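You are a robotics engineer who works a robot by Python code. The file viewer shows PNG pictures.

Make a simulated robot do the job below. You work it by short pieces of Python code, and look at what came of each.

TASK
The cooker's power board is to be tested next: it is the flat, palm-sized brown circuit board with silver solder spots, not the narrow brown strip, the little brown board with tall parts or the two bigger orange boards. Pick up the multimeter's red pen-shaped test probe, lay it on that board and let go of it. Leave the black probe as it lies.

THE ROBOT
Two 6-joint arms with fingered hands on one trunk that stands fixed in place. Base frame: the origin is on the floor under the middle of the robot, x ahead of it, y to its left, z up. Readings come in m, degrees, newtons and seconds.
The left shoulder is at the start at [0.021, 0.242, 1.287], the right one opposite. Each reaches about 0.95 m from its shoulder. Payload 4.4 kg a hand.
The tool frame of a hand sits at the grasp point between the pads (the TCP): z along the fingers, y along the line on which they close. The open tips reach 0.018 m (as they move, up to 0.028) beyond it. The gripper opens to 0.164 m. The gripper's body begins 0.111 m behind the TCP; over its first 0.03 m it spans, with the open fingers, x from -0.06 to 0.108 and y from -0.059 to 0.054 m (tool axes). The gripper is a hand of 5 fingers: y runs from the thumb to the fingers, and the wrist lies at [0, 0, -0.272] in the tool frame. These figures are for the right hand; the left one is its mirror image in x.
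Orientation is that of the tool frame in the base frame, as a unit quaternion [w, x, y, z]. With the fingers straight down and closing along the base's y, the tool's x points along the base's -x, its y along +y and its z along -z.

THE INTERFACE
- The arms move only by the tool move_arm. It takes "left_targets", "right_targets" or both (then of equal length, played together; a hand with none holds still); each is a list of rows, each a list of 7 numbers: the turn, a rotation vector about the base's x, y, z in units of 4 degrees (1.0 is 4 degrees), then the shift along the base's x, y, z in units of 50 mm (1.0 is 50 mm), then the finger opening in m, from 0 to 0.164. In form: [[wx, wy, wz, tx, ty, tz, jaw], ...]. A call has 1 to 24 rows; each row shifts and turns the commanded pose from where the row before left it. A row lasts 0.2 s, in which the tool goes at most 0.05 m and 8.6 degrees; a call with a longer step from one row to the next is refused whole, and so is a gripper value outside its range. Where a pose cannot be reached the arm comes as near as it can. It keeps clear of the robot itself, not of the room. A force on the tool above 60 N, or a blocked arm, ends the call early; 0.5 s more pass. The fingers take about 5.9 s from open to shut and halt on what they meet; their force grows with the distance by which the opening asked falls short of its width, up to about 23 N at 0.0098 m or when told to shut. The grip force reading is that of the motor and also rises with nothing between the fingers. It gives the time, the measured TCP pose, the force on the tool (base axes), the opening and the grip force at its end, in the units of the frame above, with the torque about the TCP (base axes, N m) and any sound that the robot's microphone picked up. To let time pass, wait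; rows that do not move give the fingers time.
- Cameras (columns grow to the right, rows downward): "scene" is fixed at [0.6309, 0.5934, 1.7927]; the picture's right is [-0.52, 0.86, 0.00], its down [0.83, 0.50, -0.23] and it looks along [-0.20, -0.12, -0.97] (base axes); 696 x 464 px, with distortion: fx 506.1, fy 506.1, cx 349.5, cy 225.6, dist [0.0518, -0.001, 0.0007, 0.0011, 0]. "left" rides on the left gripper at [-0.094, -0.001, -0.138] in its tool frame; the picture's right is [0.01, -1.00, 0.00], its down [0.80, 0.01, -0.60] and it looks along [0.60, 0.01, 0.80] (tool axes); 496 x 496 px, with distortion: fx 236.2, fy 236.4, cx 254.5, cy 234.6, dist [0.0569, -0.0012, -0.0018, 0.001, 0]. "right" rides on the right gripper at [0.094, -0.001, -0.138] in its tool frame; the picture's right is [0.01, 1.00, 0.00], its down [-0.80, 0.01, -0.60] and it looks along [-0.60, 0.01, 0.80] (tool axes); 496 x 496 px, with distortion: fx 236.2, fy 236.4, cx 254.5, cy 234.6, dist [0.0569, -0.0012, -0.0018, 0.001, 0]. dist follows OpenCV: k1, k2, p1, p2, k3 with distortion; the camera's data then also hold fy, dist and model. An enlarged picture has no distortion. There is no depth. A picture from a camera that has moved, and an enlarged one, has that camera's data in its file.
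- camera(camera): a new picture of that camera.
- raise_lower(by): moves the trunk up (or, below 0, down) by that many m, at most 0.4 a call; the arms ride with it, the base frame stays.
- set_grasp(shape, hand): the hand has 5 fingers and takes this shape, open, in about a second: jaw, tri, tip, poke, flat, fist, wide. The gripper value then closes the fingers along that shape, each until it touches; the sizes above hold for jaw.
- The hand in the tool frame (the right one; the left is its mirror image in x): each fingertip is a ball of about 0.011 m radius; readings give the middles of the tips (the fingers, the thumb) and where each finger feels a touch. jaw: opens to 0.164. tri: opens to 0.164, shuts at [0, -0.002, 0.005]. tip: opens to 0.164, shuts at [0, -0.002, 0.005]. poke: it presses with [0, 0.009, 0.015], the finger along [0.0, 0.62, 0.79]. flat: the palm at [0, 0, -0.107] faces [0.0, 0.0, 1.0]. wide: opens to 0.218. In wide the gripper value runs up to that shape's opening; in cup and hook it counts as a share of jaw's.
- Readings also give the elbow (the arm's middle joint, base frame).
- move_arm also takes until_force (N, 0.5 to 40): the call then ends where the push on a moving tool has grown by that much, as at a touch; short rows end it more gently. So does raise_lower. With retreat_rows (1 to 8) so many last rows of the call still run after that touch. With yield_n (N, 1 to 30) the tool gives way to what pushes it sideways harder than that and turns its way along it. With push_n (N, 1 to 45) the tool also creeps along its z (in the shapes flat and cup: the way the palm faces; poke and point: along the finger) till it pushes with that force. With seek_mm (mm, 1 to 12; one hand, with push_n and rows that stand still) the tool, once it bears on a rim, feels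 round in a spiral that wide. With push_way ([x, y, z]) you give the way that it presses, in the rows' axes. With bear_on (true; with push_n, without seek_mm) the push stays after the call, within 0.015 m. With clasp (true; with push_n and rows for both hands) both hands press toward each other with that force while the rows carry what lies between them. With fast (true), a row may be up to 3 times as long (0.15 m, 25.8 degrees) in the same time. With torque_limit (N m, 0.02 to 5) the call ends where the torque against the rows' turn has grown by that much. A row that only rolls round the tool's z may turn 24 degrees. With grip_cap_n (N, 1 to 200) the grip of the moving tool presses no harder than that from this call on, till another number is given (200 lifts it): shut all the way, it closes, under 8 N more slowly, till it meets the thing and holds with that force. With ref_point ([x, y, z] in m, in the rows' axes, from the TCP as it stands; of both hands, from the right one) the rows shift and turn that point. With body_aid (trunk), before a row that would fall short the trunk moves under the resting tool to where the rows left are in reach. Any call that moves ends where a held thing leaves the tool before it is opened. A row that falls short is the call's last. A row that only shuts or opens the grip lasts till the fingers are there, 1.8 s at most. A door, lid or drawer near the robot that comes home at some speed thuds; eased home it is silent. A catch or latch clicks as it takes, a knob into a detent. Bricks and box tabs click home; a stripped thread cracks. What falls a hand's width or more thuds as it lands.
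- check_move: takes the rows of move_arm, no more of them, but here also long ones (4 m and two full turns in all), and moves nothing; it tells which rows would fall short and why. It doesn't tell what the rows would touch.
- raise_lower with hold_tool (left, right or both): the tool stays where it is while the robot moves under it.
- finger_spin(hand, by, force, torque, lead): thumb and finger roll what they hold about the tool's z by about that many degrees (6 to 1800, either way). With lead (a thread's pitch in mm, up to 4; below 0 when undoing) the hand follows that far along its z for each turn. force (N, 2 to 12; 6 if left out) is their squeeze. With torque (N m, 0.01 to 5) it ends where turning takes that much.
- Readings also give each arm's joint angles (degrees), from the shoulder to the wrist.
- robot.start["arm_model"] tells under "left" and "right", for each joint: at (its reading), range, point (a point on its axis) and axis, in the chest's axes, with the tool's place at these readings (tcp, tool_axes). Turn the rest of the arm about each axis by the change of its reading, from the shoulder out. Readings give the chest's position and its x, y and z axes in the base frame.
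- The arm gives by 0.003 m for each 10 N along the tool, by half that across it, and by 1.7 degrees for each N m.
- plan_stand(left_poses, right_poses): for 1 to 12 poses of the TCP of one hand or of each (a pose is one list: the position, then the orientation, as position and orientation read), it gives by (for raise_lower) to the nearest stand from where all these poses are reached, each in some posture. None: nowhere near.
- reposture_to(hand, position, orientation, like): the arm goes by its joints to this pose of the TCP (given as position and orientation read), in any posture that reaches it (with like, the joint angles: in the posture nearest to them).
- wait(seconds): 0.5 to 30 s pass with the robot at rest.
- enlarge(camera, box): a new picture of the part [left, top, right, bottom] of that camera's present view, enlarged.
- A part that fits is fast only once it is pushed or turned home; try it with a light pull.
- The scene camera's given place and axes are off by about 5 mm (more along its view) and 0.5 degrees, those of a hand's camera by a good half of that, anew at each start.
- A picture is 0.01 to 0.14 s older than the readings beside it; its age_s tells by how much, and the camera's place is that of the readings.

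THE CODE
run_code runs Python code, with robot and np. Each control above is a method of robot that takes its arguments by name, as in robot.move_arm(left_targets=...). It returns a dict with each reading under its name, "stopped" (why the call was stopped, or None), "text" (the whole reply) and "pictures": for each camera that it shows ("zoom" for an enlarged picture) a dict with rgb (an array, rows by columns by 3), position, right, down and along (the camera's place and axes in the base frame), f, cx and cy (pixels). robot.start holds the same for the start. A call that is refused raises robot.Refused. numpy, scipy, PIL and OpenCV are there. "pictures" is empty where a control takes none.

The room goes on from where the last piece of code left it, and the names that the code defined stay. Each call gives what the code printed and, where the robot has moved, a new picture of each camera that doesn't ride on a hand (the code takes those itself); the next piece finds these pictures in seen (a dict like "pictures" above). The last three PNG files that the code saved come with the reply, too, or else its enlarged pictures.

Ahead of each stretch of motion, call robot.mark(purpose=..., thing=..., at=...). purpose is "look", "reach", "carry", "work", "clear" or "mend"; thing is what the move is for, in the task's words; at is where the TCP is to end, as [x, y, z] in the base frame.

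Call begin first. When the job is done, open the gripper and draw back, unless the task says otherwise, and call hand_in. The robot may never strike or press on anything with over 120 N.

Request:
begin()

```text
The code runs in /workdir/runs/start0.
time: 0.0
left_position: [0.2305, 0.8678, 0.9733]
left_orientation: [-0.003, 0.0, 1.0, -0.002]
left_wrist_force: [-0.8, -0.3, -0.7]
left_ft_torque: [0.01, 0.01, 0.01]
left_grip_width: 0.1637
left_grasp_force: 0.0
left_shape: jaw
left_fingertips: [[-0.0437, 0.0929, 0.0057], [-0.0138, 0.0929, 0.0061], [0.0141, 0.0926, 0.0056], [0.0429, 0.0932, 0.0053], [0.0004, -0.0966, 0.0034]]
left_joint angles: [-9.1, 90.2, 0.0, 44.1, -83.0, 83.7, -139.0]
left_elbow: [0.0355, 0.5947, 1.2838]
right_position: [0.6341, 0.0122, 0.9131]
right_orientation: [-0.002, 0.0, 1.0, -0.001]
right_wrist_force: [0.9, 0.3, 0.4]
right_ft_torque: [-0.02, -0.02, 0.01]
right_grip_width: 0.1637
right_grasp_force: 0.2
right_shape: jaw
right_fingertips: [[0.0433, 0.0929, 0.0071], [0.0145, 0.0932, 0.0066], [-0.0146, 0.093, 0.0063], [-0.0432, 0.0934, 0.0072], [0.0, -0.0958, 0.0033]]
right_joint angles: [61.8, -9.4, 0.0, 49.1, 3.6, -105.7, -65.7]
right_elbow: [0.3298, -0.1246, 1.13]
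trunk travel left (down, up): [-0.539, 0.203]
chest position: [0.0095, 0.0073, 1.285]
chest axes: [[0.9999, -0.0001, -0.017], [0.0, 1.0, -0.0057], [0.017, 0.0057, 0.9998]]
at 0 s; pictures: scene
```

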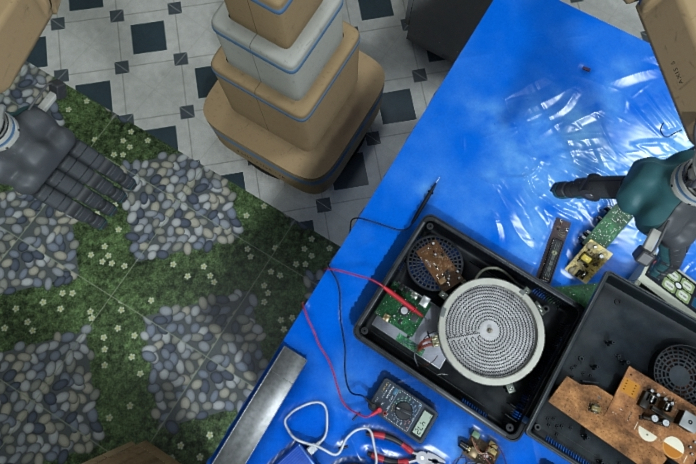

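```python
print(robot.start.keys())
p=robot.start['pictures']['scene']
print({k:v for k,v in p.items() if k!='rgb'})
r=robot.enlarge(camera='scene',box=[340,210,500,370])
r2=robot.enlarge(camera='scene',box=[280,160,696,464])
print(r['text'])
```

```text
dict_keys(['stopped', 'text', 'time', 'left_position', 'left_orientation', 'left_wrist_force', 'left_ft_torque', 'left_grip_width', 'left_grasp_force', 'left_shape', 'left_fingertips', 'left_joint angles', 'left_elbow', 'right_position', 'right_orientation', 'right_wrist_force', 'right_ft_torque', 'right_grip_width', 'right_grasp_force', 'right_shape', 'right_fingertips', 'right_joint angles', 'right_elbow', 'trunk travel left (down, up)', 'chest position', 'chest axes', 'pictures', 'arm_model'])
{'position': array([0.6309, 0.5934, 1.7927]), 'right': array([-0.5182,  0.8553,  0.    ]), 'down': array([ 0.8321,  0.5041, -0.2315]), 'along': array([-0.198 , -0.1199, -0.9728]), 'f': 506.1, 'cx': 349.5, 'cy': 225.6, 'fy': 506.1, 'dist': array([ 0.0518, -0.001 ,  0.0007,  0.0011,  0.    ]), 'model': 'radial', 'age_s': 0.035}
2.89 times; it has an f, cx and cy of its own
at 0 s; pictures: 002_zoom.png, 003_zoom.png
```

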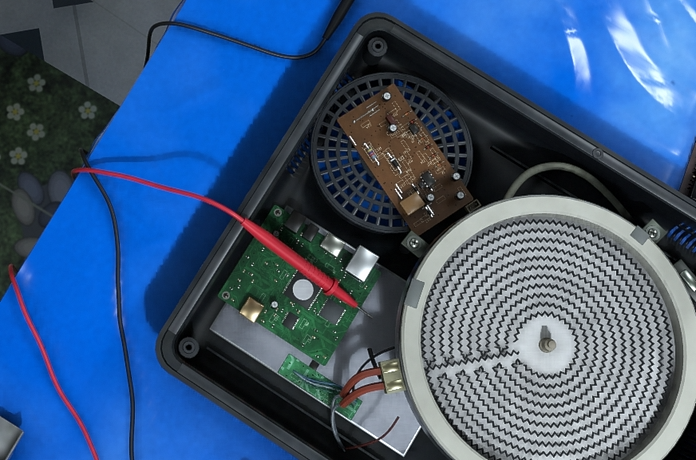

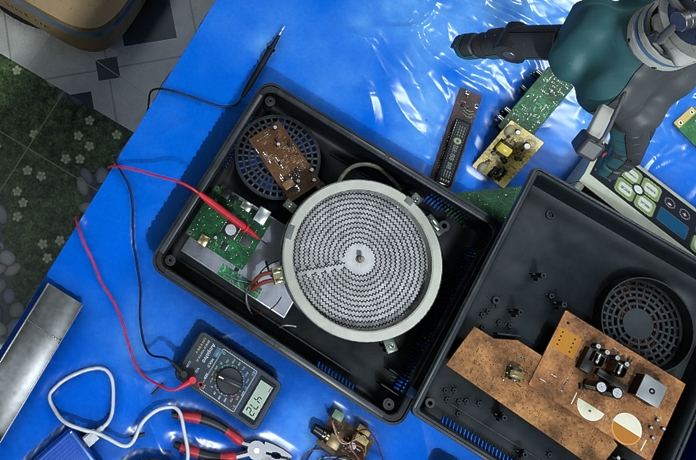

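```python
z1=robot.enlarge(camera='scene',box=[360,265,450,335])['pictures']['zoom']
z2=robot.enlarge(camera='scene',box=[395,230,485,300])['pictures']['zoom']
z3=robot.enlarge(camera='scene',box=[420,384,540,464])['pictures']['zoom']
for z in (z1,z2,z3): print({k:v for k,v in z.items() if k!='rgb'}, z['rgb'].shape)
print(robot.start['arm_model'])
```

```text
{'position': array([0.6309, 0.5934, 1.7927]), 'right': array([-0.5182,  0.8553,  0.    ]), 'down': array([ 0.8321,  0.5041, -0.2315]), 'along': array([-0.198 , -0.1199, -0.9728]), 'f': 3335.7, 'cx': -16.6, 'cy': -259.0, 'age_s': 0.035} (460, 696, 3)
{'position': array([0.6309, 0.5934, 1.7927]), 'right': array([-0.5182,  0.8553,  0.    ]), 'down': array([ 0.8321,  0.5041, -0.2315]), 'along': array([-0.198 , -0.1199, -0.9728]), 'f': 3331.8, 'cx': -245.5, 'cy': -28.8, 'age_s': 0.035} (460, 696, 3)
{'position': array([0.6309, 0.5934, 1.7927]), 'right': array([-0.5182,  0.8553,  0.    ]), 'down': array([ 0.8321,  0.5041, -0.2315]), 'along': array([-0.198 , -0.1199, -0.9728]), 'f': 2946.1, 'cx': -400.9, 'cy': -909.5, 'age_s': 0.035} (460, 696, 3)
{'left': {'at': [-9.08, 90.18, 0.0, 44.11, -83.01, 83.71, -138.96], 'range': [[-66.0, 170.0], [-23.0, 147.0], [0.0, 0.0], [2.0, 144.0], [-164.0, 164.0], [-115.0, 115.0], [-172.0, 172.0]], 'point': [[0.0133, 0.1631, 0.002], [0.0099, 0.235, 0.0027], [0.005, 0.341, 0.0039], [0.024, 0.5897, 0.0024], [0.0695, 0.6884, -0.0038], [0.2148, 0.855, -0.0243], [0.2158, 0.8554, -0.0793]], 'axis': [[0.0016, -0.9537, -0.3009], [0.9882, 0.0475, -0.1453], [0.0, 0.0, 0.0], [-0.1457, 0.0052, -0.9893], [-0.6547, -0.7502, 0.0925], [-0.7539, 0.6569, -0.0085], [-0.0176, -0.0073, 0.9998]], 'slides': [False, False, False, False, False, False, False], 'tcp': [0.2196, 0.8569, -0.2962], 'tool_axes': [[-0.9998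, 0.0003, -0.0176], [0.0002, 1.0, 0.0073], [0.0176, 0.0073, -0.9998]]}, 'right': {'at': [61.8, -9.36, 0.0, 49.13, 3.59, -105.7, -65.69], 'range': [[-66.0, 170.0], [-23.0, 147.0], [0.0, 0.0], [2.0, 144.0], [-164.0, 164.0], [-115.0, 115.0], [-172.0, 172.0]], 'point': [[0.0133, -0.1777, 0.0001], [0.032, -0.2464, 0.0105], [0.1159, -0.214, -0.0457], [0.3262, -0.1306, -0.1508], [0.4262, -0.0876, -0.1497], [0.6197, -0.0004, -0.0847], [0.6209, 0.0001, -0.1397]], 'axis': [[-0.0014, -0.957, 0.2901], [-0.4681, -0.2557, -0.8459], [0.0, 0.0, 0.0], [0.3936, -0.9174, 0.0595], [0.8717, 0.393, 0.2927], [0.4111, -0.9116, -0.0003], [0.0209, 0.0098, -0.9997]], 'slides': [False, False, False, False, False, False, False], 'tcp': [0.6254, 0.0023, -0.3566], 'tool_axes': [[-0.9998, 0.0007, -0.0209], [0.0005, 1.0, 0.0098], [0.0209, 0.0098, -0.9997]]}}
at 0 s; pictures: 004_zoom.png, 005_zoom.png, 006_zoom.png
```

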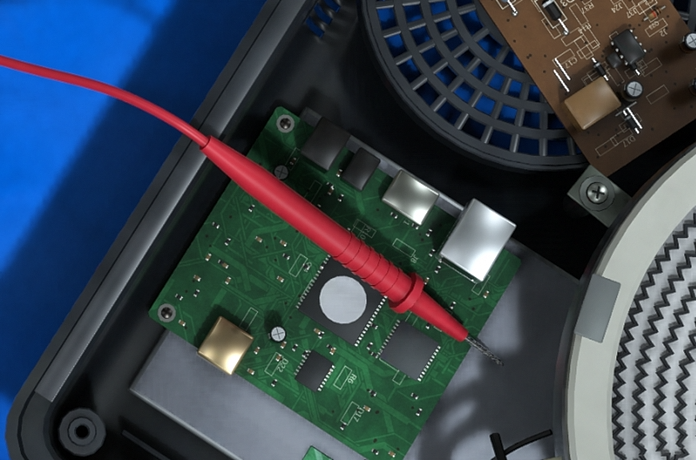

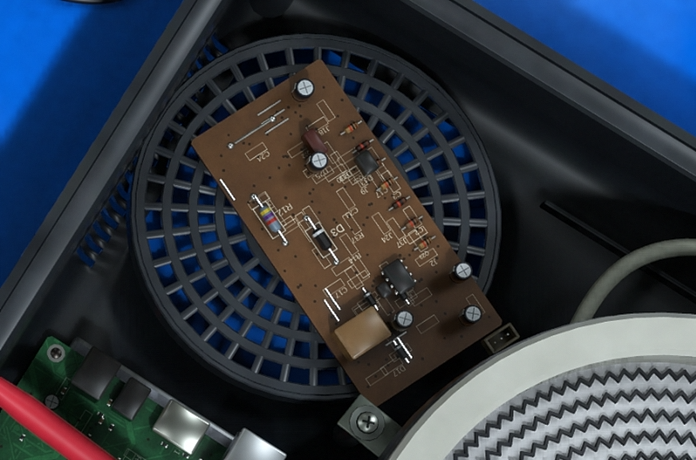

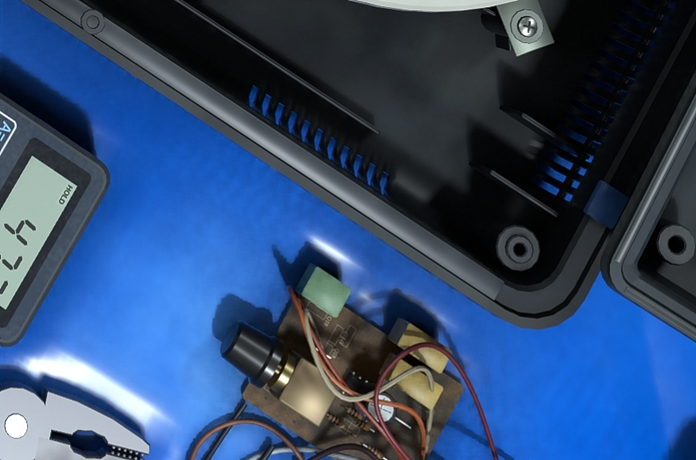

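```python
from PIL import Image
import cv2
L0=robot.camera(camera='left')['pictures']['left']
R0=robot.camera(camera='right')['pictures']['right']
S0=robot.camera(camera='scene')['pictures']['scene']
for n,z in (('L0',L0),('R0',R0)):
    print({k:v for k,v in z.items() if k!='rgb'})
    Image.fromarray(z['rgb']).resize((992,992),Image.LANCZOS).save(n+'.png')
Image.fromarray(S0['rgb']).resize((1392,928),Image.LANCZOS).save('S0.png')
```

```text
{'position': array([0.3241, 0.8676, 1.1109]), 'right': array([-0.0113, -0.9999,  0.004 ]), 'down': array([-0.7971,  0.0115,  0.6038]), 'along': array([-0.6038,  0.0036, -0.7972]), 'f': 236.2, 'cx': 254.5, 'cy': 234.6, 'fy': 236.4, 'dist': array([ 0.0569, -0.0012, -0.0018,  0.001 ,  0.    ]), 'model': 'radial', 'age_s': 0.037}
{'position': array([0.5409, 0.0131, 1.0518]), 'right': array([-0.011 ,  0.9999, -0.0013]), 'down': array([0.8009, 0.0097, 0.5987]), 'along': array([ 0.5987,  0.0057, -0.801 ]), 'f': 236.2, 'cx': 254.5, 'cy': 234.6, 'fy': 236.4, 'dist': array([ 0.0569, -0.0012, -0.0018,  0.001 ,  0.    ]), 'model': 'radial', 'age_s': 0.037}
at 0 s; pictures: L0.png, R0.png, S0.png
```

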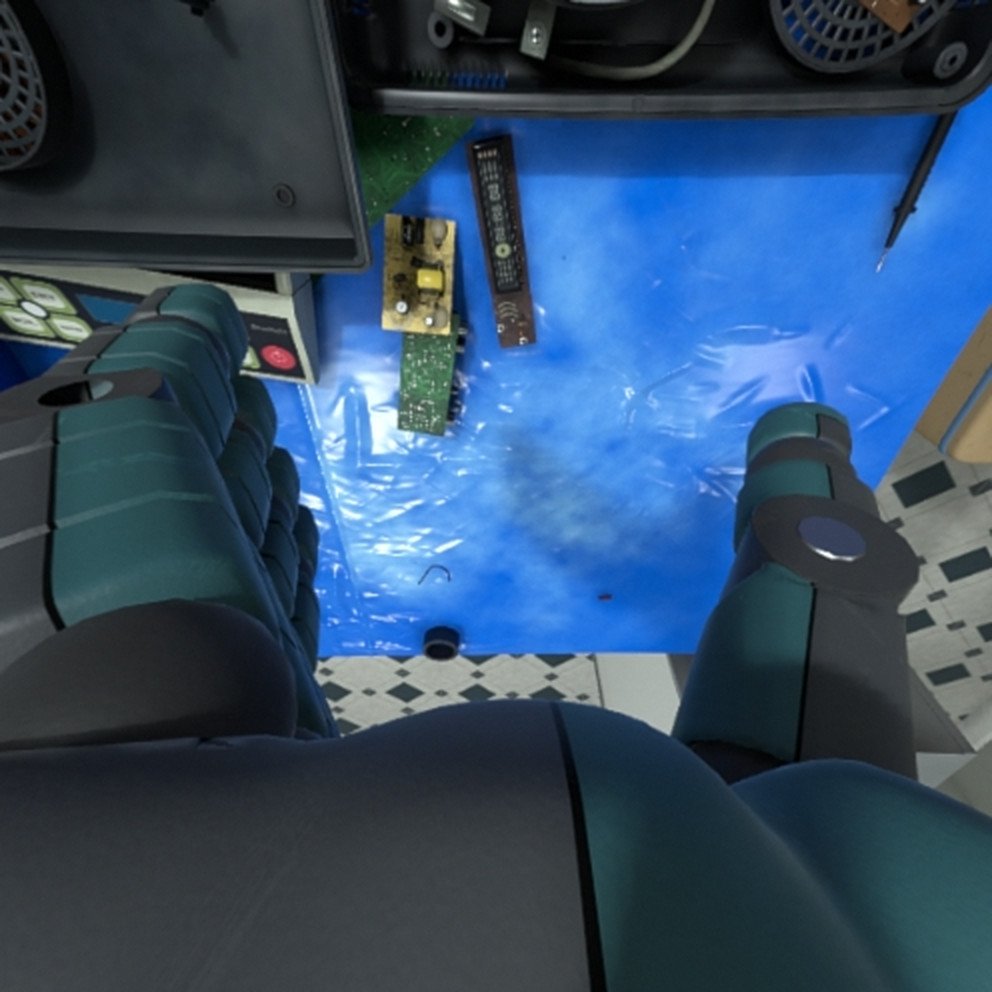

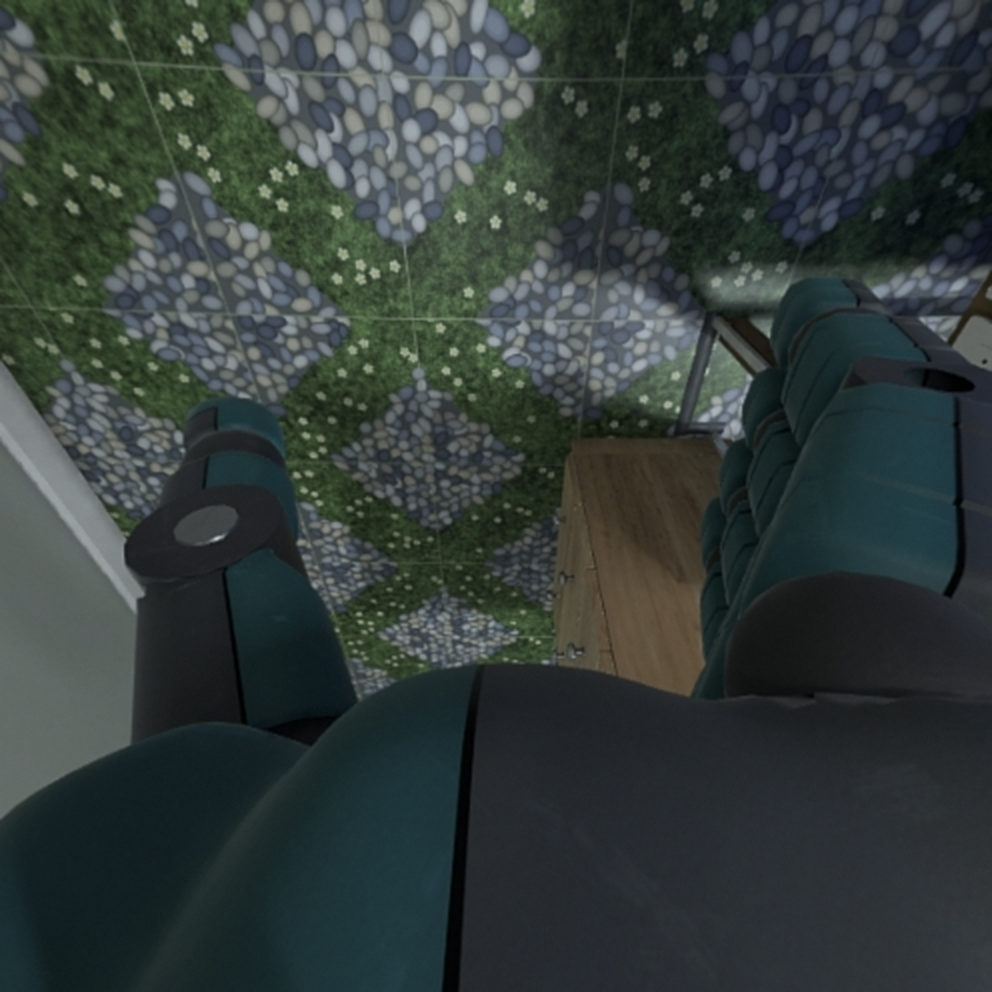

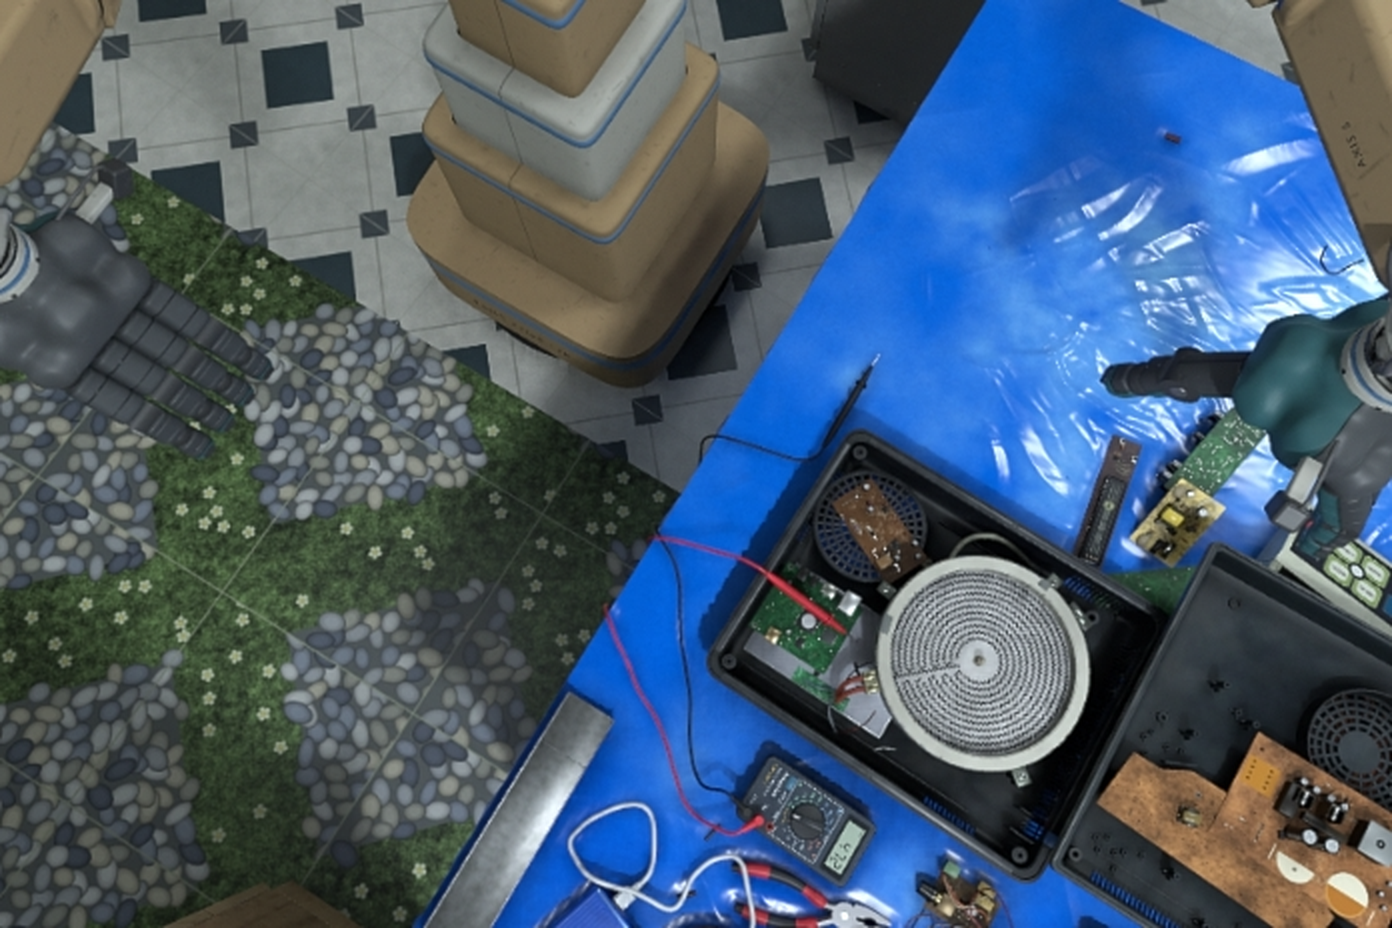

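```python
def ray(p,u,v):
    if p.get('dist') is not None:
        K=np.array([[p['f'],0,p['cx']],[0,p.get('fy',p['f']),p['cy']],[0,0,1]])
        x,y=cv2.undistortPoints(np.array([[[u,v]]],float),K,np.array(p['dist'])).ravel()
    else:
        x=(u-p['cx'])/p['f'];y=(v-p['cy'])/p['f']
    d=x*np.array(p['right'])+y*np.array(p['down'])+np.array(p['along'])
    return np.array(p['position']),d/np.linalg.norm(d)
def tri(*rs):
    A=np.zeros((3,3));b=np.zeros(3)
    for o,d in rs:
        M=np.eye(3)-np.outer(d,d);A+=M;b+=M@o
    X=np.linalg.solve(A,b)
    return X.round(4),[round(float(np.linalg.norm(np.cross(X-o,d))),4) for o,d in rs]
def atz(p,u,v,z):
    o,d=ray(p,u,v);return (o+d*(z-o[2])/d[2]).round(4)
def proj(p,X):
    X=np.array(X,float)-p['position']
    x,y,z=X@p['right'],X@p['down'],X@p['along']
    if p.get('dist') is not None:
        K=np.array([[p['f'],0,p['cx']],[0,p.get('fy',p['f']),p['cy']],[0,0,1]])
        return cv2.projectPoints(np.array([[x,y,z]]),np.zeros(3),np.zeros(3),K,np.array(p['dist']))[0].ravel()
    return np.array([p['cx']+p['f']*x/z,p['cy']+p['f']*y/z])
h=lambda u,v:((u+.5)/2-.5,(v+.5)/2-.5)
for n,a,b in [('bit',(1171,137),(604,597)),('blk tip',(878,355),(878,271)),('strip end',(1127,438),(518,346)),('boss',(860,452),(950,60)),('ring',(1234,603),(284,195))]:
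    print(n,tri(ray(S0,*h(*a)),ray(L0,*h(*b))))
zl=robot.enlarge(camera='left',box=[376,0,496,80])['pictures']['zoom']
print({k:v for k,v in zl.items() if k!='rgb'}, zl['rgb'].shape)
zl2=robot.enlarge(camera='left',box=[200,0,380,90])['pictures']['zoom']
zs3=robot.enlarge(camera='scene',box=[470,260,590,340])['pictures']['zoom']
```

```text
bit (array([-0.2147,  0.7391,  0.691 ]), [0.0028, 0.0028])
blk tip (array([0.2089, 0.5734, 0.7032]), [0.0003, 0.0003])
strip end (array([0.1412, 0.8596, 0.6743]), [0.0014, 0.0014])
boss (array([0.329 , 0.6113, 0.7354]), [0.0023, 0.0023])
ring (array([0.2792, 1.0027, 0.7675]), [0.0035, 0.0035])
{'position': array([0.3241, 0.8676, 1.1109]), 'right': array([-0.0113, -0.9999,  0.004 ]), 'down': array([-0.7971,  0.0115,  0.6038]), 'along': array([-0.6038,  0.0036, -0.7972]), 'f': 1058.7, 'cx': -510.4, 'cy': 1061.3, 'age_s': 0.037} (496, 496, 3)
at 0 s; pictures: 010_zoom.png, 011_zoom.png, 012_zoom.png
```

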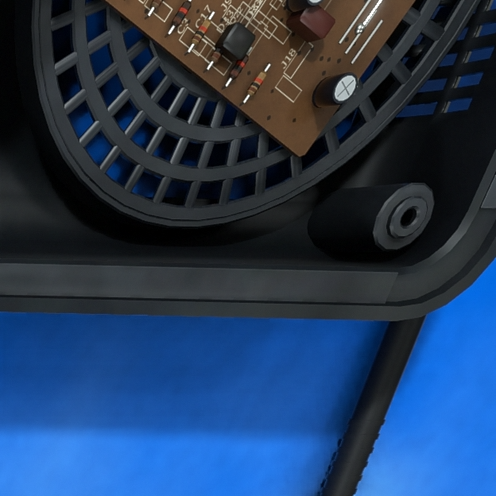

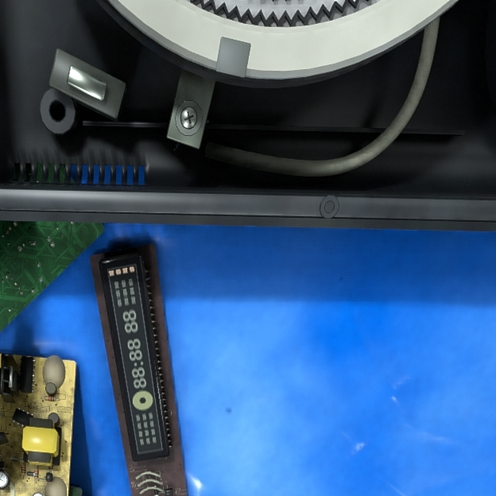

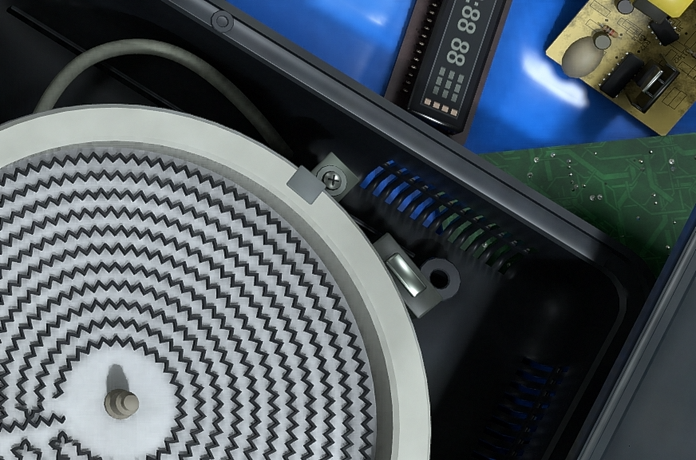

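```python
for n,a,b in [('board corner',(320,59),(302,156)),('cap',(305,88),(345,88)),('transistor',(366,160),(237,39))]:
    print(n,tri(ray(z2,*a),ray(zl,*b)))
for n,a,b in [('screw',(331,180),(189,118)),('clip',(305,185),(234,55)),('rim ring',(223,21),(329,206)),('boss2',(439,279),(58,112))]:
    print(n,tri(ray(zs3,*a),ray(zl2,*b)))
for z in (0.73,0.75,0.77):
    print(z,'probe rear',atz(z1,205,143,z),'guard',atz(z1,408,293,z),'nose',atz(z1,466,336,z),'tip',atz(z1,502,364,z))
for z in (0.72,):
    print([atz(z2,*a,z) for a in [(320,59),(192,141),(375,408),(503,322)]])
```

```text
board corner (array([0.3433, 0.6363, 0.7207]), [0.0016, 0.0016])
cap (array([0.3566, 0.6365, 0.7298]), [0.0016, 0.0016])
transistor (array([0.3665, 0.6658, 0.7241]), [0.0024, 0.0024])
screw (array([0.3487, 0.8485, 0.7419]), [0.0024, 0.0024])
clip (array([0.3635, 0.834 , 0.7734]), [0.0024, 0.0024])
rim ring (array([0.3187, 0.7876, 0.7457]), [0.0021, 0.0021])
boss2 (array([0.3534, 0.9047, 0.7172]), [0.0024, 0.0024])
0.73 probe rear [0.4906 0.5909 0.73  ] guard [0.4982 0.6695 0.73  ] nose [0.5004 0.6917 0.73  ] tip [0.5021 0.7055 0.73  ]
0.75 probe rear [0.4932 0.591  0.75  ] guard [0.5007 0.6681 0.75  ] nose [0.5028 0.6898 0.75  ] tip [0.5045 0.7034 0.75  ]
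0.77 probe rear [0.4958 0.591  0.77  ] guard [0.5032 0.6666 0.77  ] nose [0.5053 0.688  0.77  ] tip [0.5069 0.7013 0.77  ]
[array([0.3416, 0.6356, 0.72  ]), array([0.3873, 0.6131, 0.72  ]), array([0.4326, 0.7062, 0.72  ]), array([0.3869, 0.7282, 0.72  ])]
at 0 s; pictures: none, as the robot has not moved
```

```python
from scipy.spatial.transform import Rotation as Rot, Slerp
def q2R(q): return Rot.from_quat([q[1],q[2],q[3],q[0]])
def R2q(R): x,y,z,w=R.as_quat(); return [float(w),float(x),float(y),float(z)]
Rdown=q2R([0,0,1,0])
def Ryaw(a): return Rot.from_euler('z',a,degrees=True)*Rdown
def rows_path(p0,R0,wps,jaws):
    rows=[];p=np.array(p0,float);R=R0
    for (pp,RR),j in zip(wps,jaws):
        w=(RR*R.inv()).as_rotvec(degrees=True)/4; t=(np.array(pp)-p)/0.05
        rows.append([*map(float,w),*map(float,t),float(j)]);p=np.array(pp,float);R=RR
    return rows
def ease(n):
    s=np.arange(1,n+1)/n; return s*s*(3-2*s)
def line(p0,R0,p1,R1,n):
    sl=Slerp([0,1],Rot.concatenate([R0,R1]))
    return [(np.array(p0)+(np.array(p1)-np.array(p0))*s,sl(min(s,1))) for s in ease(n)]
st=robot.start
p0=np.array(st['left_position']);Rc=q2R(st['left_orientation'])
wps=[([0.497,0.64,0.86],Ryaw(85)),([0.497,0.64,0.745],Ryaw(85)),([0.45,0.65,0.80],Ryaw(75)),([0.385,0.66,0.735],Ryaw(64))]
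print(robot.check_move(left_targets=rows_path(p0,Rc,wps,[0.05]*4))['text'])
print(robot.plan_stand(left_poses=[[*p,*R2q(R)] for p,R in wps])['text'])
```

```text
every row is in reach
left fingertips at the last pose, as now bent (base frame): [[0.317, 0.736, 0.732], [0.304, 0.71, 0.732], [0.292, 0.685, 0.732], [0.279, 0.659, 0.732], [0.469, 0.614, 0.735]]
by: -0.2
at 0 s; pictures: scene
```

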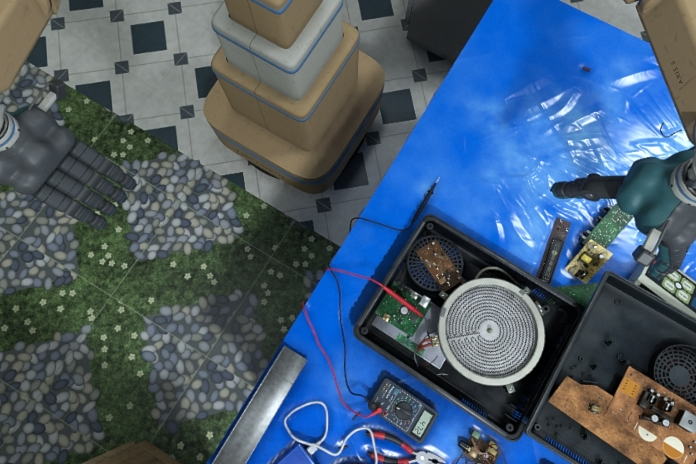

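```python
from scipy.optimize import least_squares
am=st['arm_model']['left']
def fk(q,chest=None,axes=None):
    chest=np.array(st['chest position']) if chest is None else np.array(chest)
    A=np.array(st['chest axes'] if axes is None else axes).T
    T=np.eye(4);pts=[]
    for i in range(7):
        ax=np.array(am['axis'][i]);pt=np.array(am['point'][i])
        pts.append(chest+A@(T@np.r_[pt,1])[:3])
        if np.linalg.norm(ax)<.5: continue
        R=Rot.from_rotvec(ax/np.linalg.norm(ax)*np.radians(q[i]-am['at'][i])).as_matrix()
        M=np.eye(4);M[:3,:3]=R;M[:3,3]=pt-R@pt;T=T@M
    return chest+A@(T@np.r_[am['tcp'],1])[:3],Rot.from_matrix(A@T[:3,:3]@np.array(am['tool_axes']).T),pts
print(fk(am['at'])[0],R2q(fk(am['at'])[1]))
def ik(p,R,dz=0,q0=None):
    q0=np.array(am['at'] if q0 is None else q0);idx=[0,1,3,4,5,6]
    ch=np.array(st['chest position'])+[0,0,dz]
    def f(x):
        q=np.zeros(7);q[idx]=x;a,b,_=fk(q,ch);return np.r_[(a-p)*10,(b*R.inv()).as_rotvec()]
    rg=np.array(am['range'])[idx]
    s=least_squares(f,q0[idx],bounds=(rg[:,0],rg[:,1]));q=np.zeros(7);q[idx]=s.x
    return q,np.linalg.norm(s.fun),fk(q,ch)[2][3]
for dz in (0,-0.05,-0.1,-0.15,-0.2):
    q=None;print(dz)
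    for p,R in wps:
        q,e,el=ik(np.array(p),R,dz,q);print('  ',q.round(0),round(e,4),el.round(2))
```

```text
[0.22404264 0.8624897  0.98024171] [0.000300811133264494, 0.00015593133330820598, 0.9999996236906167, 0.0007986342759100362]
0
   [  29.   54.    0.   55. -132.   95.  -24.] 0.0 [0.2  0.51 1.12]
   [  33.   45.    0.   34. -139.   79.  -33.] 0.0 [0.23 0.47 1.1 ]
   [  19.   54.    0.   58. -129.   88.  -34.] 0.0 [0.15 0.52 1.1 ]
   [   8.   53.    0.   61. -126.   80.  -47.] 0.0 [0.1  0.52 1.08]
-0.05
   [  30.   57.    0.   60. -129.  100.  -22.] 0.0 [0.19 0.52 1.09]
   [  30.   49.    0.   46. -136.   87.  -28.] 0.0 [0.21 0.49 1.06]
   [  19.   58.    0.   64. -125.   93.  -31.] 0.0 [0.14 0.54 1.07]
   [   6.   59.    0.   69. -121.   84.  -42.] 0.0 [0.08 0.54 1.06]
-0.1
   [  32.   61.    0.   63. -126.  105.  -20.] 0.0 [0.19 0.53 1.07]
   [  29.   53.    0.   54. -133.   93.  -25.] 0.0 [0.2  0.51 1.02]
   [  19.   63.    0.   69. -121.   97.  -28.] 0.0 [0.14 0.55 1.05]
   [   5.   65.    0.   74. -116.   87.  -39.] 0.0 [0.07 0.56 1.04]
-0.15
   [  35.   64.    0.   64. -125.  110.  -19.] 0.0 [0.2  0.54 1.04]
   [  29.   56.    0.   59. -130.   99.  -22.] 0.0 [0.19 0.52 0.99]
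   [  21.   67.    0.   71. -117.  101.  -26.] 0.0 [0.14 0.56 1.02]
   [   4.   71.    0.   78. -109.   89.  -36.] 0.0 [0.07 0.58 1.02]
-0.2
   [  39.   66.    0.   64. -124.  114.  -19.] 0.0 [0.21 0.54 1.01]
   [  31.   60.    0.   62. -127.  103.  -20.] 0.0 [0.19 0.53 0.96]
   [  23.   71.    0.   73. -113.  105.  -25.] 0.0 [0.14 0.57 1.  ]
   [   4.   77.    0.   81. -103.   91.  -34.] 0.0 [0.07 0.59 1.01]
at 0 s; pictures: none, as the robot has not moved
```

```python
robot.mark(purpose='reach',thing='red test probe',at=[0.497,0.64,0.745])
r=robot.set_grasp(shape='tri',hand='left');print(r['text'])
```

```text
time: 0.9
left_position: [0.2306, 0.8677, 0.9744]
left_orientation: [-0.004, 0.0, 1.0, -0.004]
left_wrist_force: [0.2, -0.1, 0.1]
left_ft_torque: [-0.01, 0.02, 0.01]
left_grip_width: 0.1637
left_grasp_force: 0.1
left_shape: tri
left_fingertips: [[-0.0437, 0.0929, 0.0057], [-0.0138, 0.0929, 0.0061], [0.0141, 0.0926, 0.0056], [0.0429, 0.0932, 0.0053], [0.0004, -0.0966, 0.0034]]
left_joint angles: [-8.6, 90.0, 0.0, 43.9, -83.5, 84.2, -139.0]
left_elbow: [0.0362, 0.5997, 1.2828]
right_position: [0.6336, 0.012, 0.9132]
right_orientation: [-0.002, 0.001, 1.0, -0.002]
right_wrist_force: [0.9, 0.0, 0.4]
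right_ft_torque: [0.02, 0.05, -0.02]
right_grip_width: 0.1637
right_grasp_force: 0.0
right_shape: jaw
right_fingertips: [[0.0433, 0.0929, 0.0071], [0.0145, 0.0932, 0.0066], [-0.0146, 0.093, 0.0063], [-0.0432, 0.0934, 0.0072], [0.0, -0.0958, 0.0033]]
right_joint angles: [61.8, -9.4, 0.0, 49.2, 3.5, -105.8, -65.7]
right_elbow: [0.3298, -0.1246, 1.13]
trunk travel left (down, up): [-0.539, 0.203]
chest position: [0.0095, 0.0072, 1.285]
chest axes: [[0.9999, -0.0001, -0.017], [0.0, 1.0, -0.0056], [0.017, 0.0056, 0.9998]]
at 1 s; pictures: scene
```

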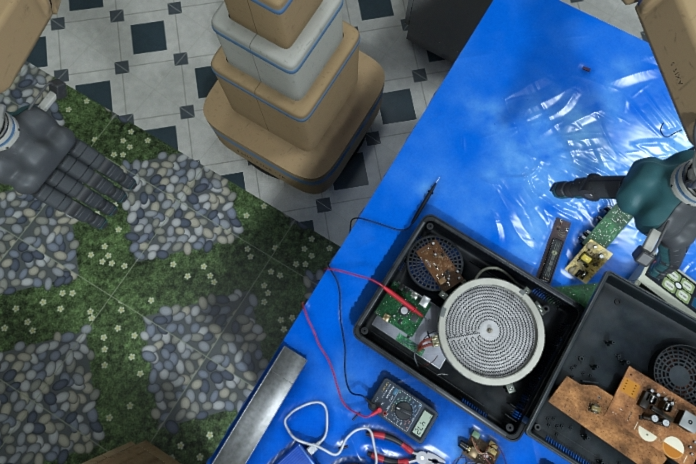

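```python
zc0=robot.enlarge(camera='scene',box=[280,160,500,430])['pictures']['zoom']
p0=np.array(r['left_position']);Rc=q2R(r['left_orientation'])
P=np.array([0.497,0.640,0.83]);RR=Ryaw(84.5)
n=22
rows=rows_path(p0,Rc,line(p0,Rc,P,RR,n),np.linspace(0.158,0.05,n))
r=robot.move_arm(left_targets=rows);print(r['text'])
L1=robot.camera(camera='left')['pictures']['left']
Image.fromarray(L1['rgb']).resize((992,992),Image.LANCZOS).save('L1.png')
```

```text
time: 5.8
left_position: [0.4951, 0.6397, 0.8289]
left_orientation: [-0.003, -0.672, 0.741, 0.004]
left_wrist_force: [0.1, -0.2, -0.2]
left_ft_torque: [0.01, -0.01, 0.02]
left_grip_width: 0.0515
left_grasp_force: 1.3
left_shape: tri
left_fingertips: [[-0.0424, 0.0367, 0.0072], [-0.0137, 0.0371, 0.0077], [0.0138, 0.0368, 0.0061], [0.043, 0.0375, 0.0074], [-0.0002, -0.0418, 0.0044]]
left_joint angles: [26.5, 52.4, 0.0, 56.2, -132.9, 92.9, -24.1]
left_elbow: [0.188, 0.5094, 1.1116]
right_position: [0.6338, 0.0121, 0.9131]
right_orientation: [-0.003, 0.001, 1.0, -0.001]
right_wrist_force: [1.2, -0.6, 0.4]
right_ft_torque: [0.0, -0.01, 0.01]
right_grip_width: 0.1637
right_grasp_force: 0.1
right_shape: jaw
right_fingertips: [[0.0433, 0.0929, 0.0071], [0.0145, 0.0932, 0.0066], [-0.0146, 0.093, 0.0063], [-0.0432, 0.0934, 0.0072], [0.0, -0.0958, 0.0033]]
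right_joint angles: [61.6, -9.6, 0.0, 49.8, 3.2, -106.2, -65.6]
right_elbow: [0.3315, -0.1236, 1.1313]
left joints allow a turn about the tool's z of: [140.0, -190.0]
trunk travel left (down, up): [-0.539, 0.203]
chest position: [0.0116, 0.0062, 1.2861]
chest axes: [[0.9998, -0.0001, -0.0188], [0.0, 1.0, -0.0043], [0.0188, 0.0043, 0.9998]]
at 6 s; pictures: scene, L1.png
```

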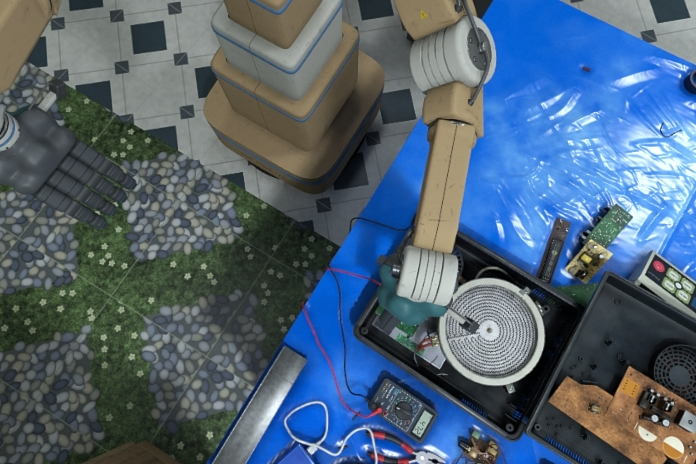

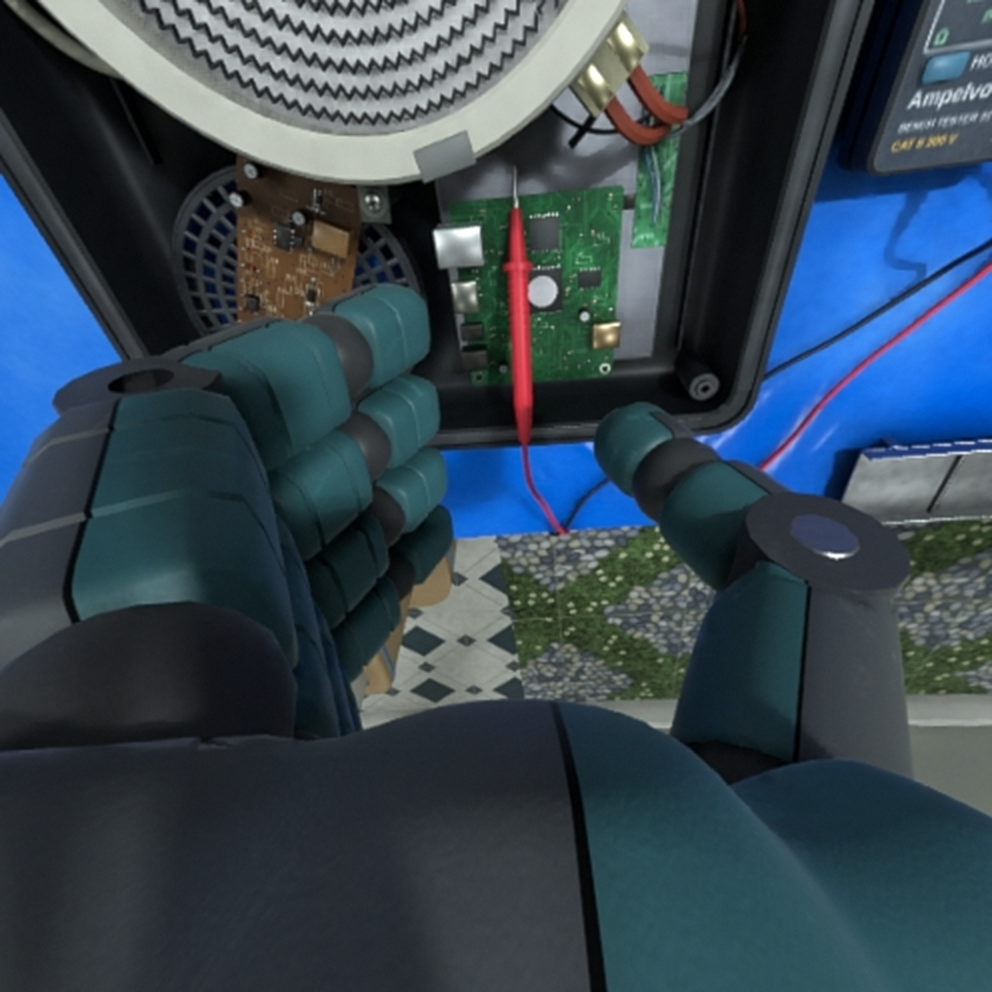

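```python
a1=robot.enlarge(camera='left',box=[195,65,295,165])['pictures']['zoom']
a2=robot.enlarge(camera='left',box=[215,135,315,235])['pictures']['zoom']
a3=robot.enlarge(camera='left',box=[105,70,205,170])['pictures']['zoom']
for n,z in (('a1',a1),('a2',a2),('a3',a3)):
    Image.fromarray(z['rgb']).resize((992,992),Image.LANCZOS).save(n+'.png')
    print({k:v for k,v in z.items() if k!='rgb'})
```

```text
{'position': array([0.507 , 0.7331, 0.9672]), 'right': array([ 0.9939, -0.1097, -0.0115]), 'down': array([-0.081 , -0.7974,  0.5981]), 'along': array([-0.0748, -0.5935, -0.8014]), 'f': 1182.0, 'cx': 295.1, 'cy': 831.6, 'age_s': 0.034}
{'position': array([0.507 , 0.7331, 0.9672]), 'right': array([ 0.9939, -0.1097, -0.0115]), 'down': array([-0.081 , -0.7974,  0.5981]), 'along': array([-0.0748, -0.5935, -0.8014]), 'f': 1174.4, 'cx': 196.2, 'cy': 491.4, 'age_s': 0.034}
{'position': array([0.507 , 0.7331, 0.9672]), 'right': array([ 0.9939, -0.1097, -0.0115]), 'down': array([-0.081 , -0.7974,  0.5981]), 'along': array([-0.0748, -0.5935, -0.8014]), 'f': 1198.3, 'cx': 740.2, 'cy': 811.5, 'age_s': 0.034}
at 6 s; pictures: a1.png, a2.png, a3.png
```

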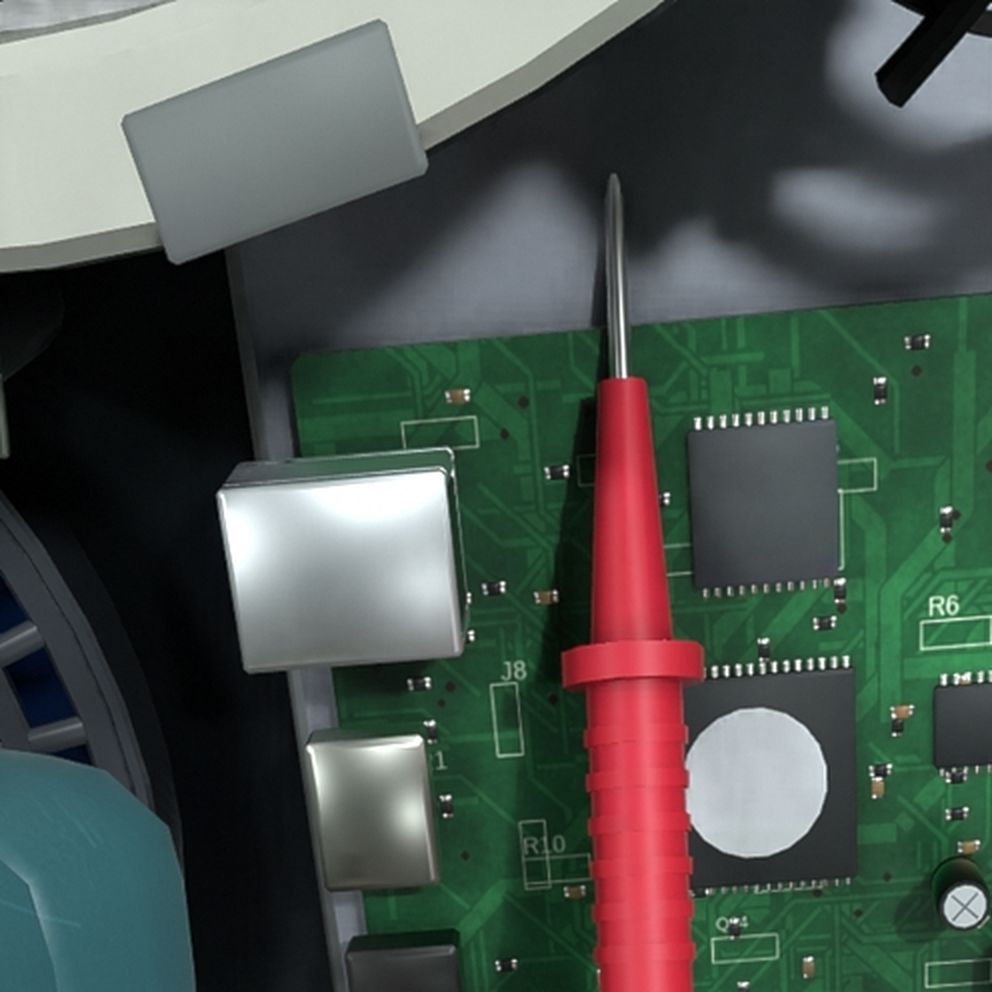

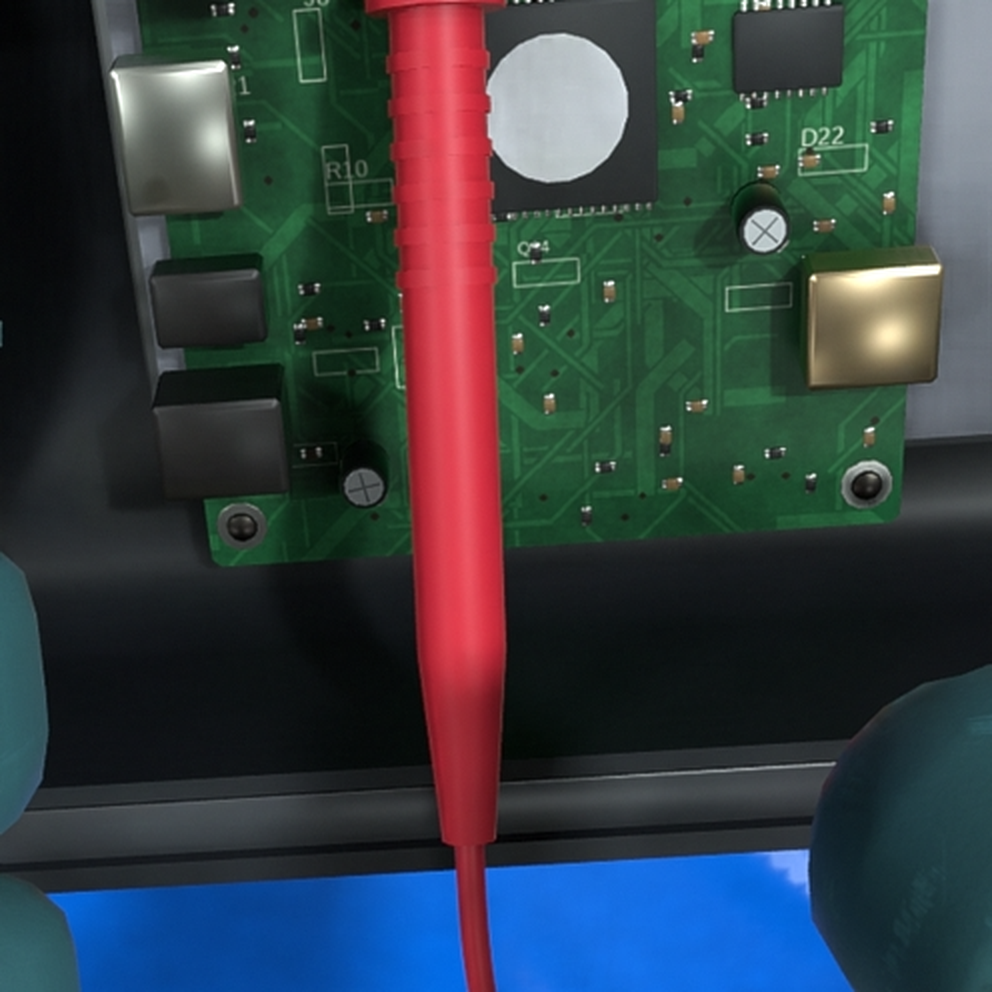

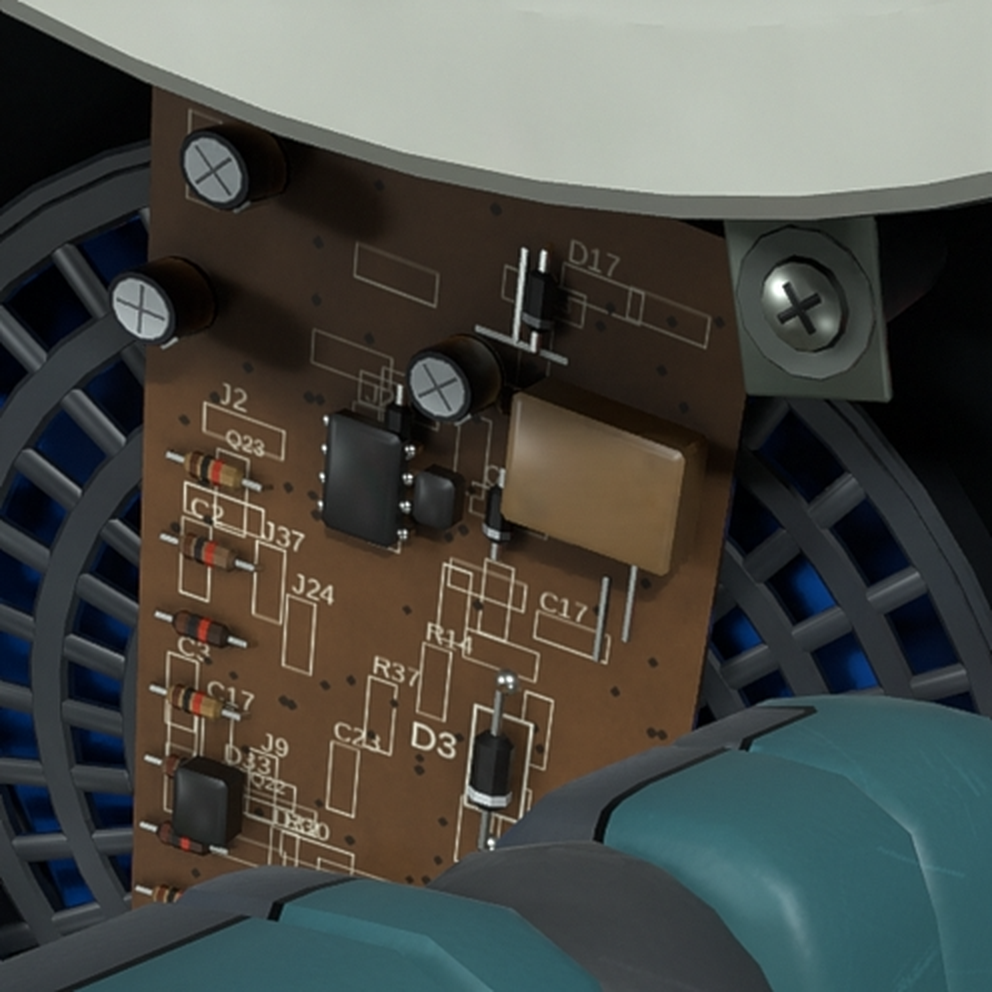

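```python
pairs=[('tip',z1,(502,364),a1,(613,175)),('nose',z1,(466,336),a1,(622,379)),('guard',z1,(408,293),a1,(632,662)),('rear',z1,(205,143),a2,(469,842)),
('disc',z1,(343,300),a1,(754,782)),('disc',z1,(343,300),a2,(555,108)),('cap',z1,(278,334),a2,(764,231)),('cap2',z1,(281,172),a2,(364,486)),('screwA',z1,(286,123),a2,(241,526)),('screwB',z1,(167,313),a2,(867,484)),
('usb big',z1,(478,238),a1,(342,570)),('usb small',z1,(410,197),a2,(176,140)),('gold',z1,(224,346),a2,(875,325)),('blk1',z1,(360,168),a2,(208,308)),('blk2',z1,(324,143),a2,(220,448)),
('clip',z1,(596,309),a1,(275,140)),('hscrew',z2,(366,421),a3,(800,306)),('capA',z2,(472,313),a3,(212,168)),('capB',z2,(462,270),a3,(141,306)),('capC',z2,(403,319),a3,(437,385)),('film',z2,(362,333),a3,(595,482)),('IC',z2,(397,277),a3,(362,480)),('D3',z2,(320,237),a3,(490,770)),('D3 pad',z2,(335,261),a3,(506,682)),('J24',z2,(382,225),a3,(299,634))]
for n,A,a,B,b in pairs: print(n,tri(ray(A,*a),ray(B,*h(*b))))
print('transistor L-L',tri(ray(zl,237,39),ray(a3,*h(203,803))))
print('transistor S-L1',tri(ray(z2,366,160),ray(a3,*h(203,803))))
```

```text
tip (array([0.501 , 0.7104, 0.6987]), [0.0031, 0.0031])
nose (array([0.5004, 0.6948, 0.7086]), [0.0028, 0.0028])
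guard (array([0.4991, 0.6712, 0.7171]), [0.0026, 0.0026])
rear (array([0.4953, 0.5912, 0.7514]), [0.002, 0.002])
disc (array([0.5107, 0.6552, 0.7077]), [0.0026, 0.0026])
disc (array([0.5106, 0.6552, 0.7079]), [0.0026, 0.0026])
cap (array([0.5317, 0.6426, 0.7176]), [0.0027, 0.0027])
cap2 (array([0.4858, 0.6168, 0.7132]), [0.0021, 0.0021])
screwA (array([0.47  , 0.6102, 0.7062]), [0.0019, 0.0019])
screwB (array([0.5439, 0.6091, 0.7112]), [0.0028, 0.0028])
usb big (array([0.4708, 0.6818, 0.7088]), [0.0022, 0.0022])
usb small (array([0.4699, 0.6566, 0.7064]), [0.0018, 0.0018])
gold (array([0.5438, 0.63  , 0.7158]), [0.0029, 0.0029])
blk1 (array([0.4705, 0.638 , 0.7077]), [0.0019, 0.0019])
blk2 (array([0.4703, 0.6238, 0.714 ]), [0.0017, 0.0017])
clip (array([0.4761, 0.7208, 0.7459]), [0.0019, 0.0019])
hscrew (array([0.4377, 0.7058, 0.7182]), [0.0003, 0.0003])
capA (array([0.387 , 0.7205, 0.713 ]), [0.0017, 0.0017])
capB (array([0.3768, 0.7107, 0.7154]), [0.0017, 0.0017])
capC (array([0.4004, 0.7016, 0.7122]), [0.001, 0.001])
film (array([0.4116, 0.692 , 0.7108]), [0.0002, 0.0002])
IC (array([0.3885, 0.6937, 0.7091]), [0.0011, 0.0011])
D3 (array([0.3904, 0.6653, 0.7087]), [0.0004, 0.0004])
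D3 pad (array([0.3944, 0.6734, 0.7068]), [0.0004, 0.0004])
J24 (array([0.3766, 0.6809, 0.7103]), [0.0007, 0.0007])
transistor L-L (array([0.3682, 0.6696, 0.7273]), [0.0006, 0.0006])
transistor S-L1 (array([0.3609, 0.6659, 0.7127]), [0.0008, 0.0008])
at 6 s; pictures: none, as the robot has not moved
```

```python
b1=robot.enlarge(camera='left',box=[396,0,496,100])['pictures']['zoom']
b2=robot.enlarge(camera='left',box=[320,160,450,290])['pictures']['zoom']
s4=robot.enlarge(camera='scene',box=[355,370,450,445])['pictures']['zoom']
s5=robot.enlarge(camera='scene',box=[270,300,390,385])['pictures']['zoom']
def side(name,*ps):
    H=max(p['rgb'].shape[0] for p in ps);W=sum(p['rgb'].shape[1] for p in ps)
    im=np.zeros((H,W,3),np.uint8);x=0
    for p in ps: a=p['rgb'];im[:a.shape[0],x:x+a.shape[1]]=a;x+=a.shape[1]
    Image.fromarray(im).save(name)
side('p1.png',b1,s4);side('p2.png',b2,s5)
```

```text
at 6 s; pictures: p1.png, p2.png
```

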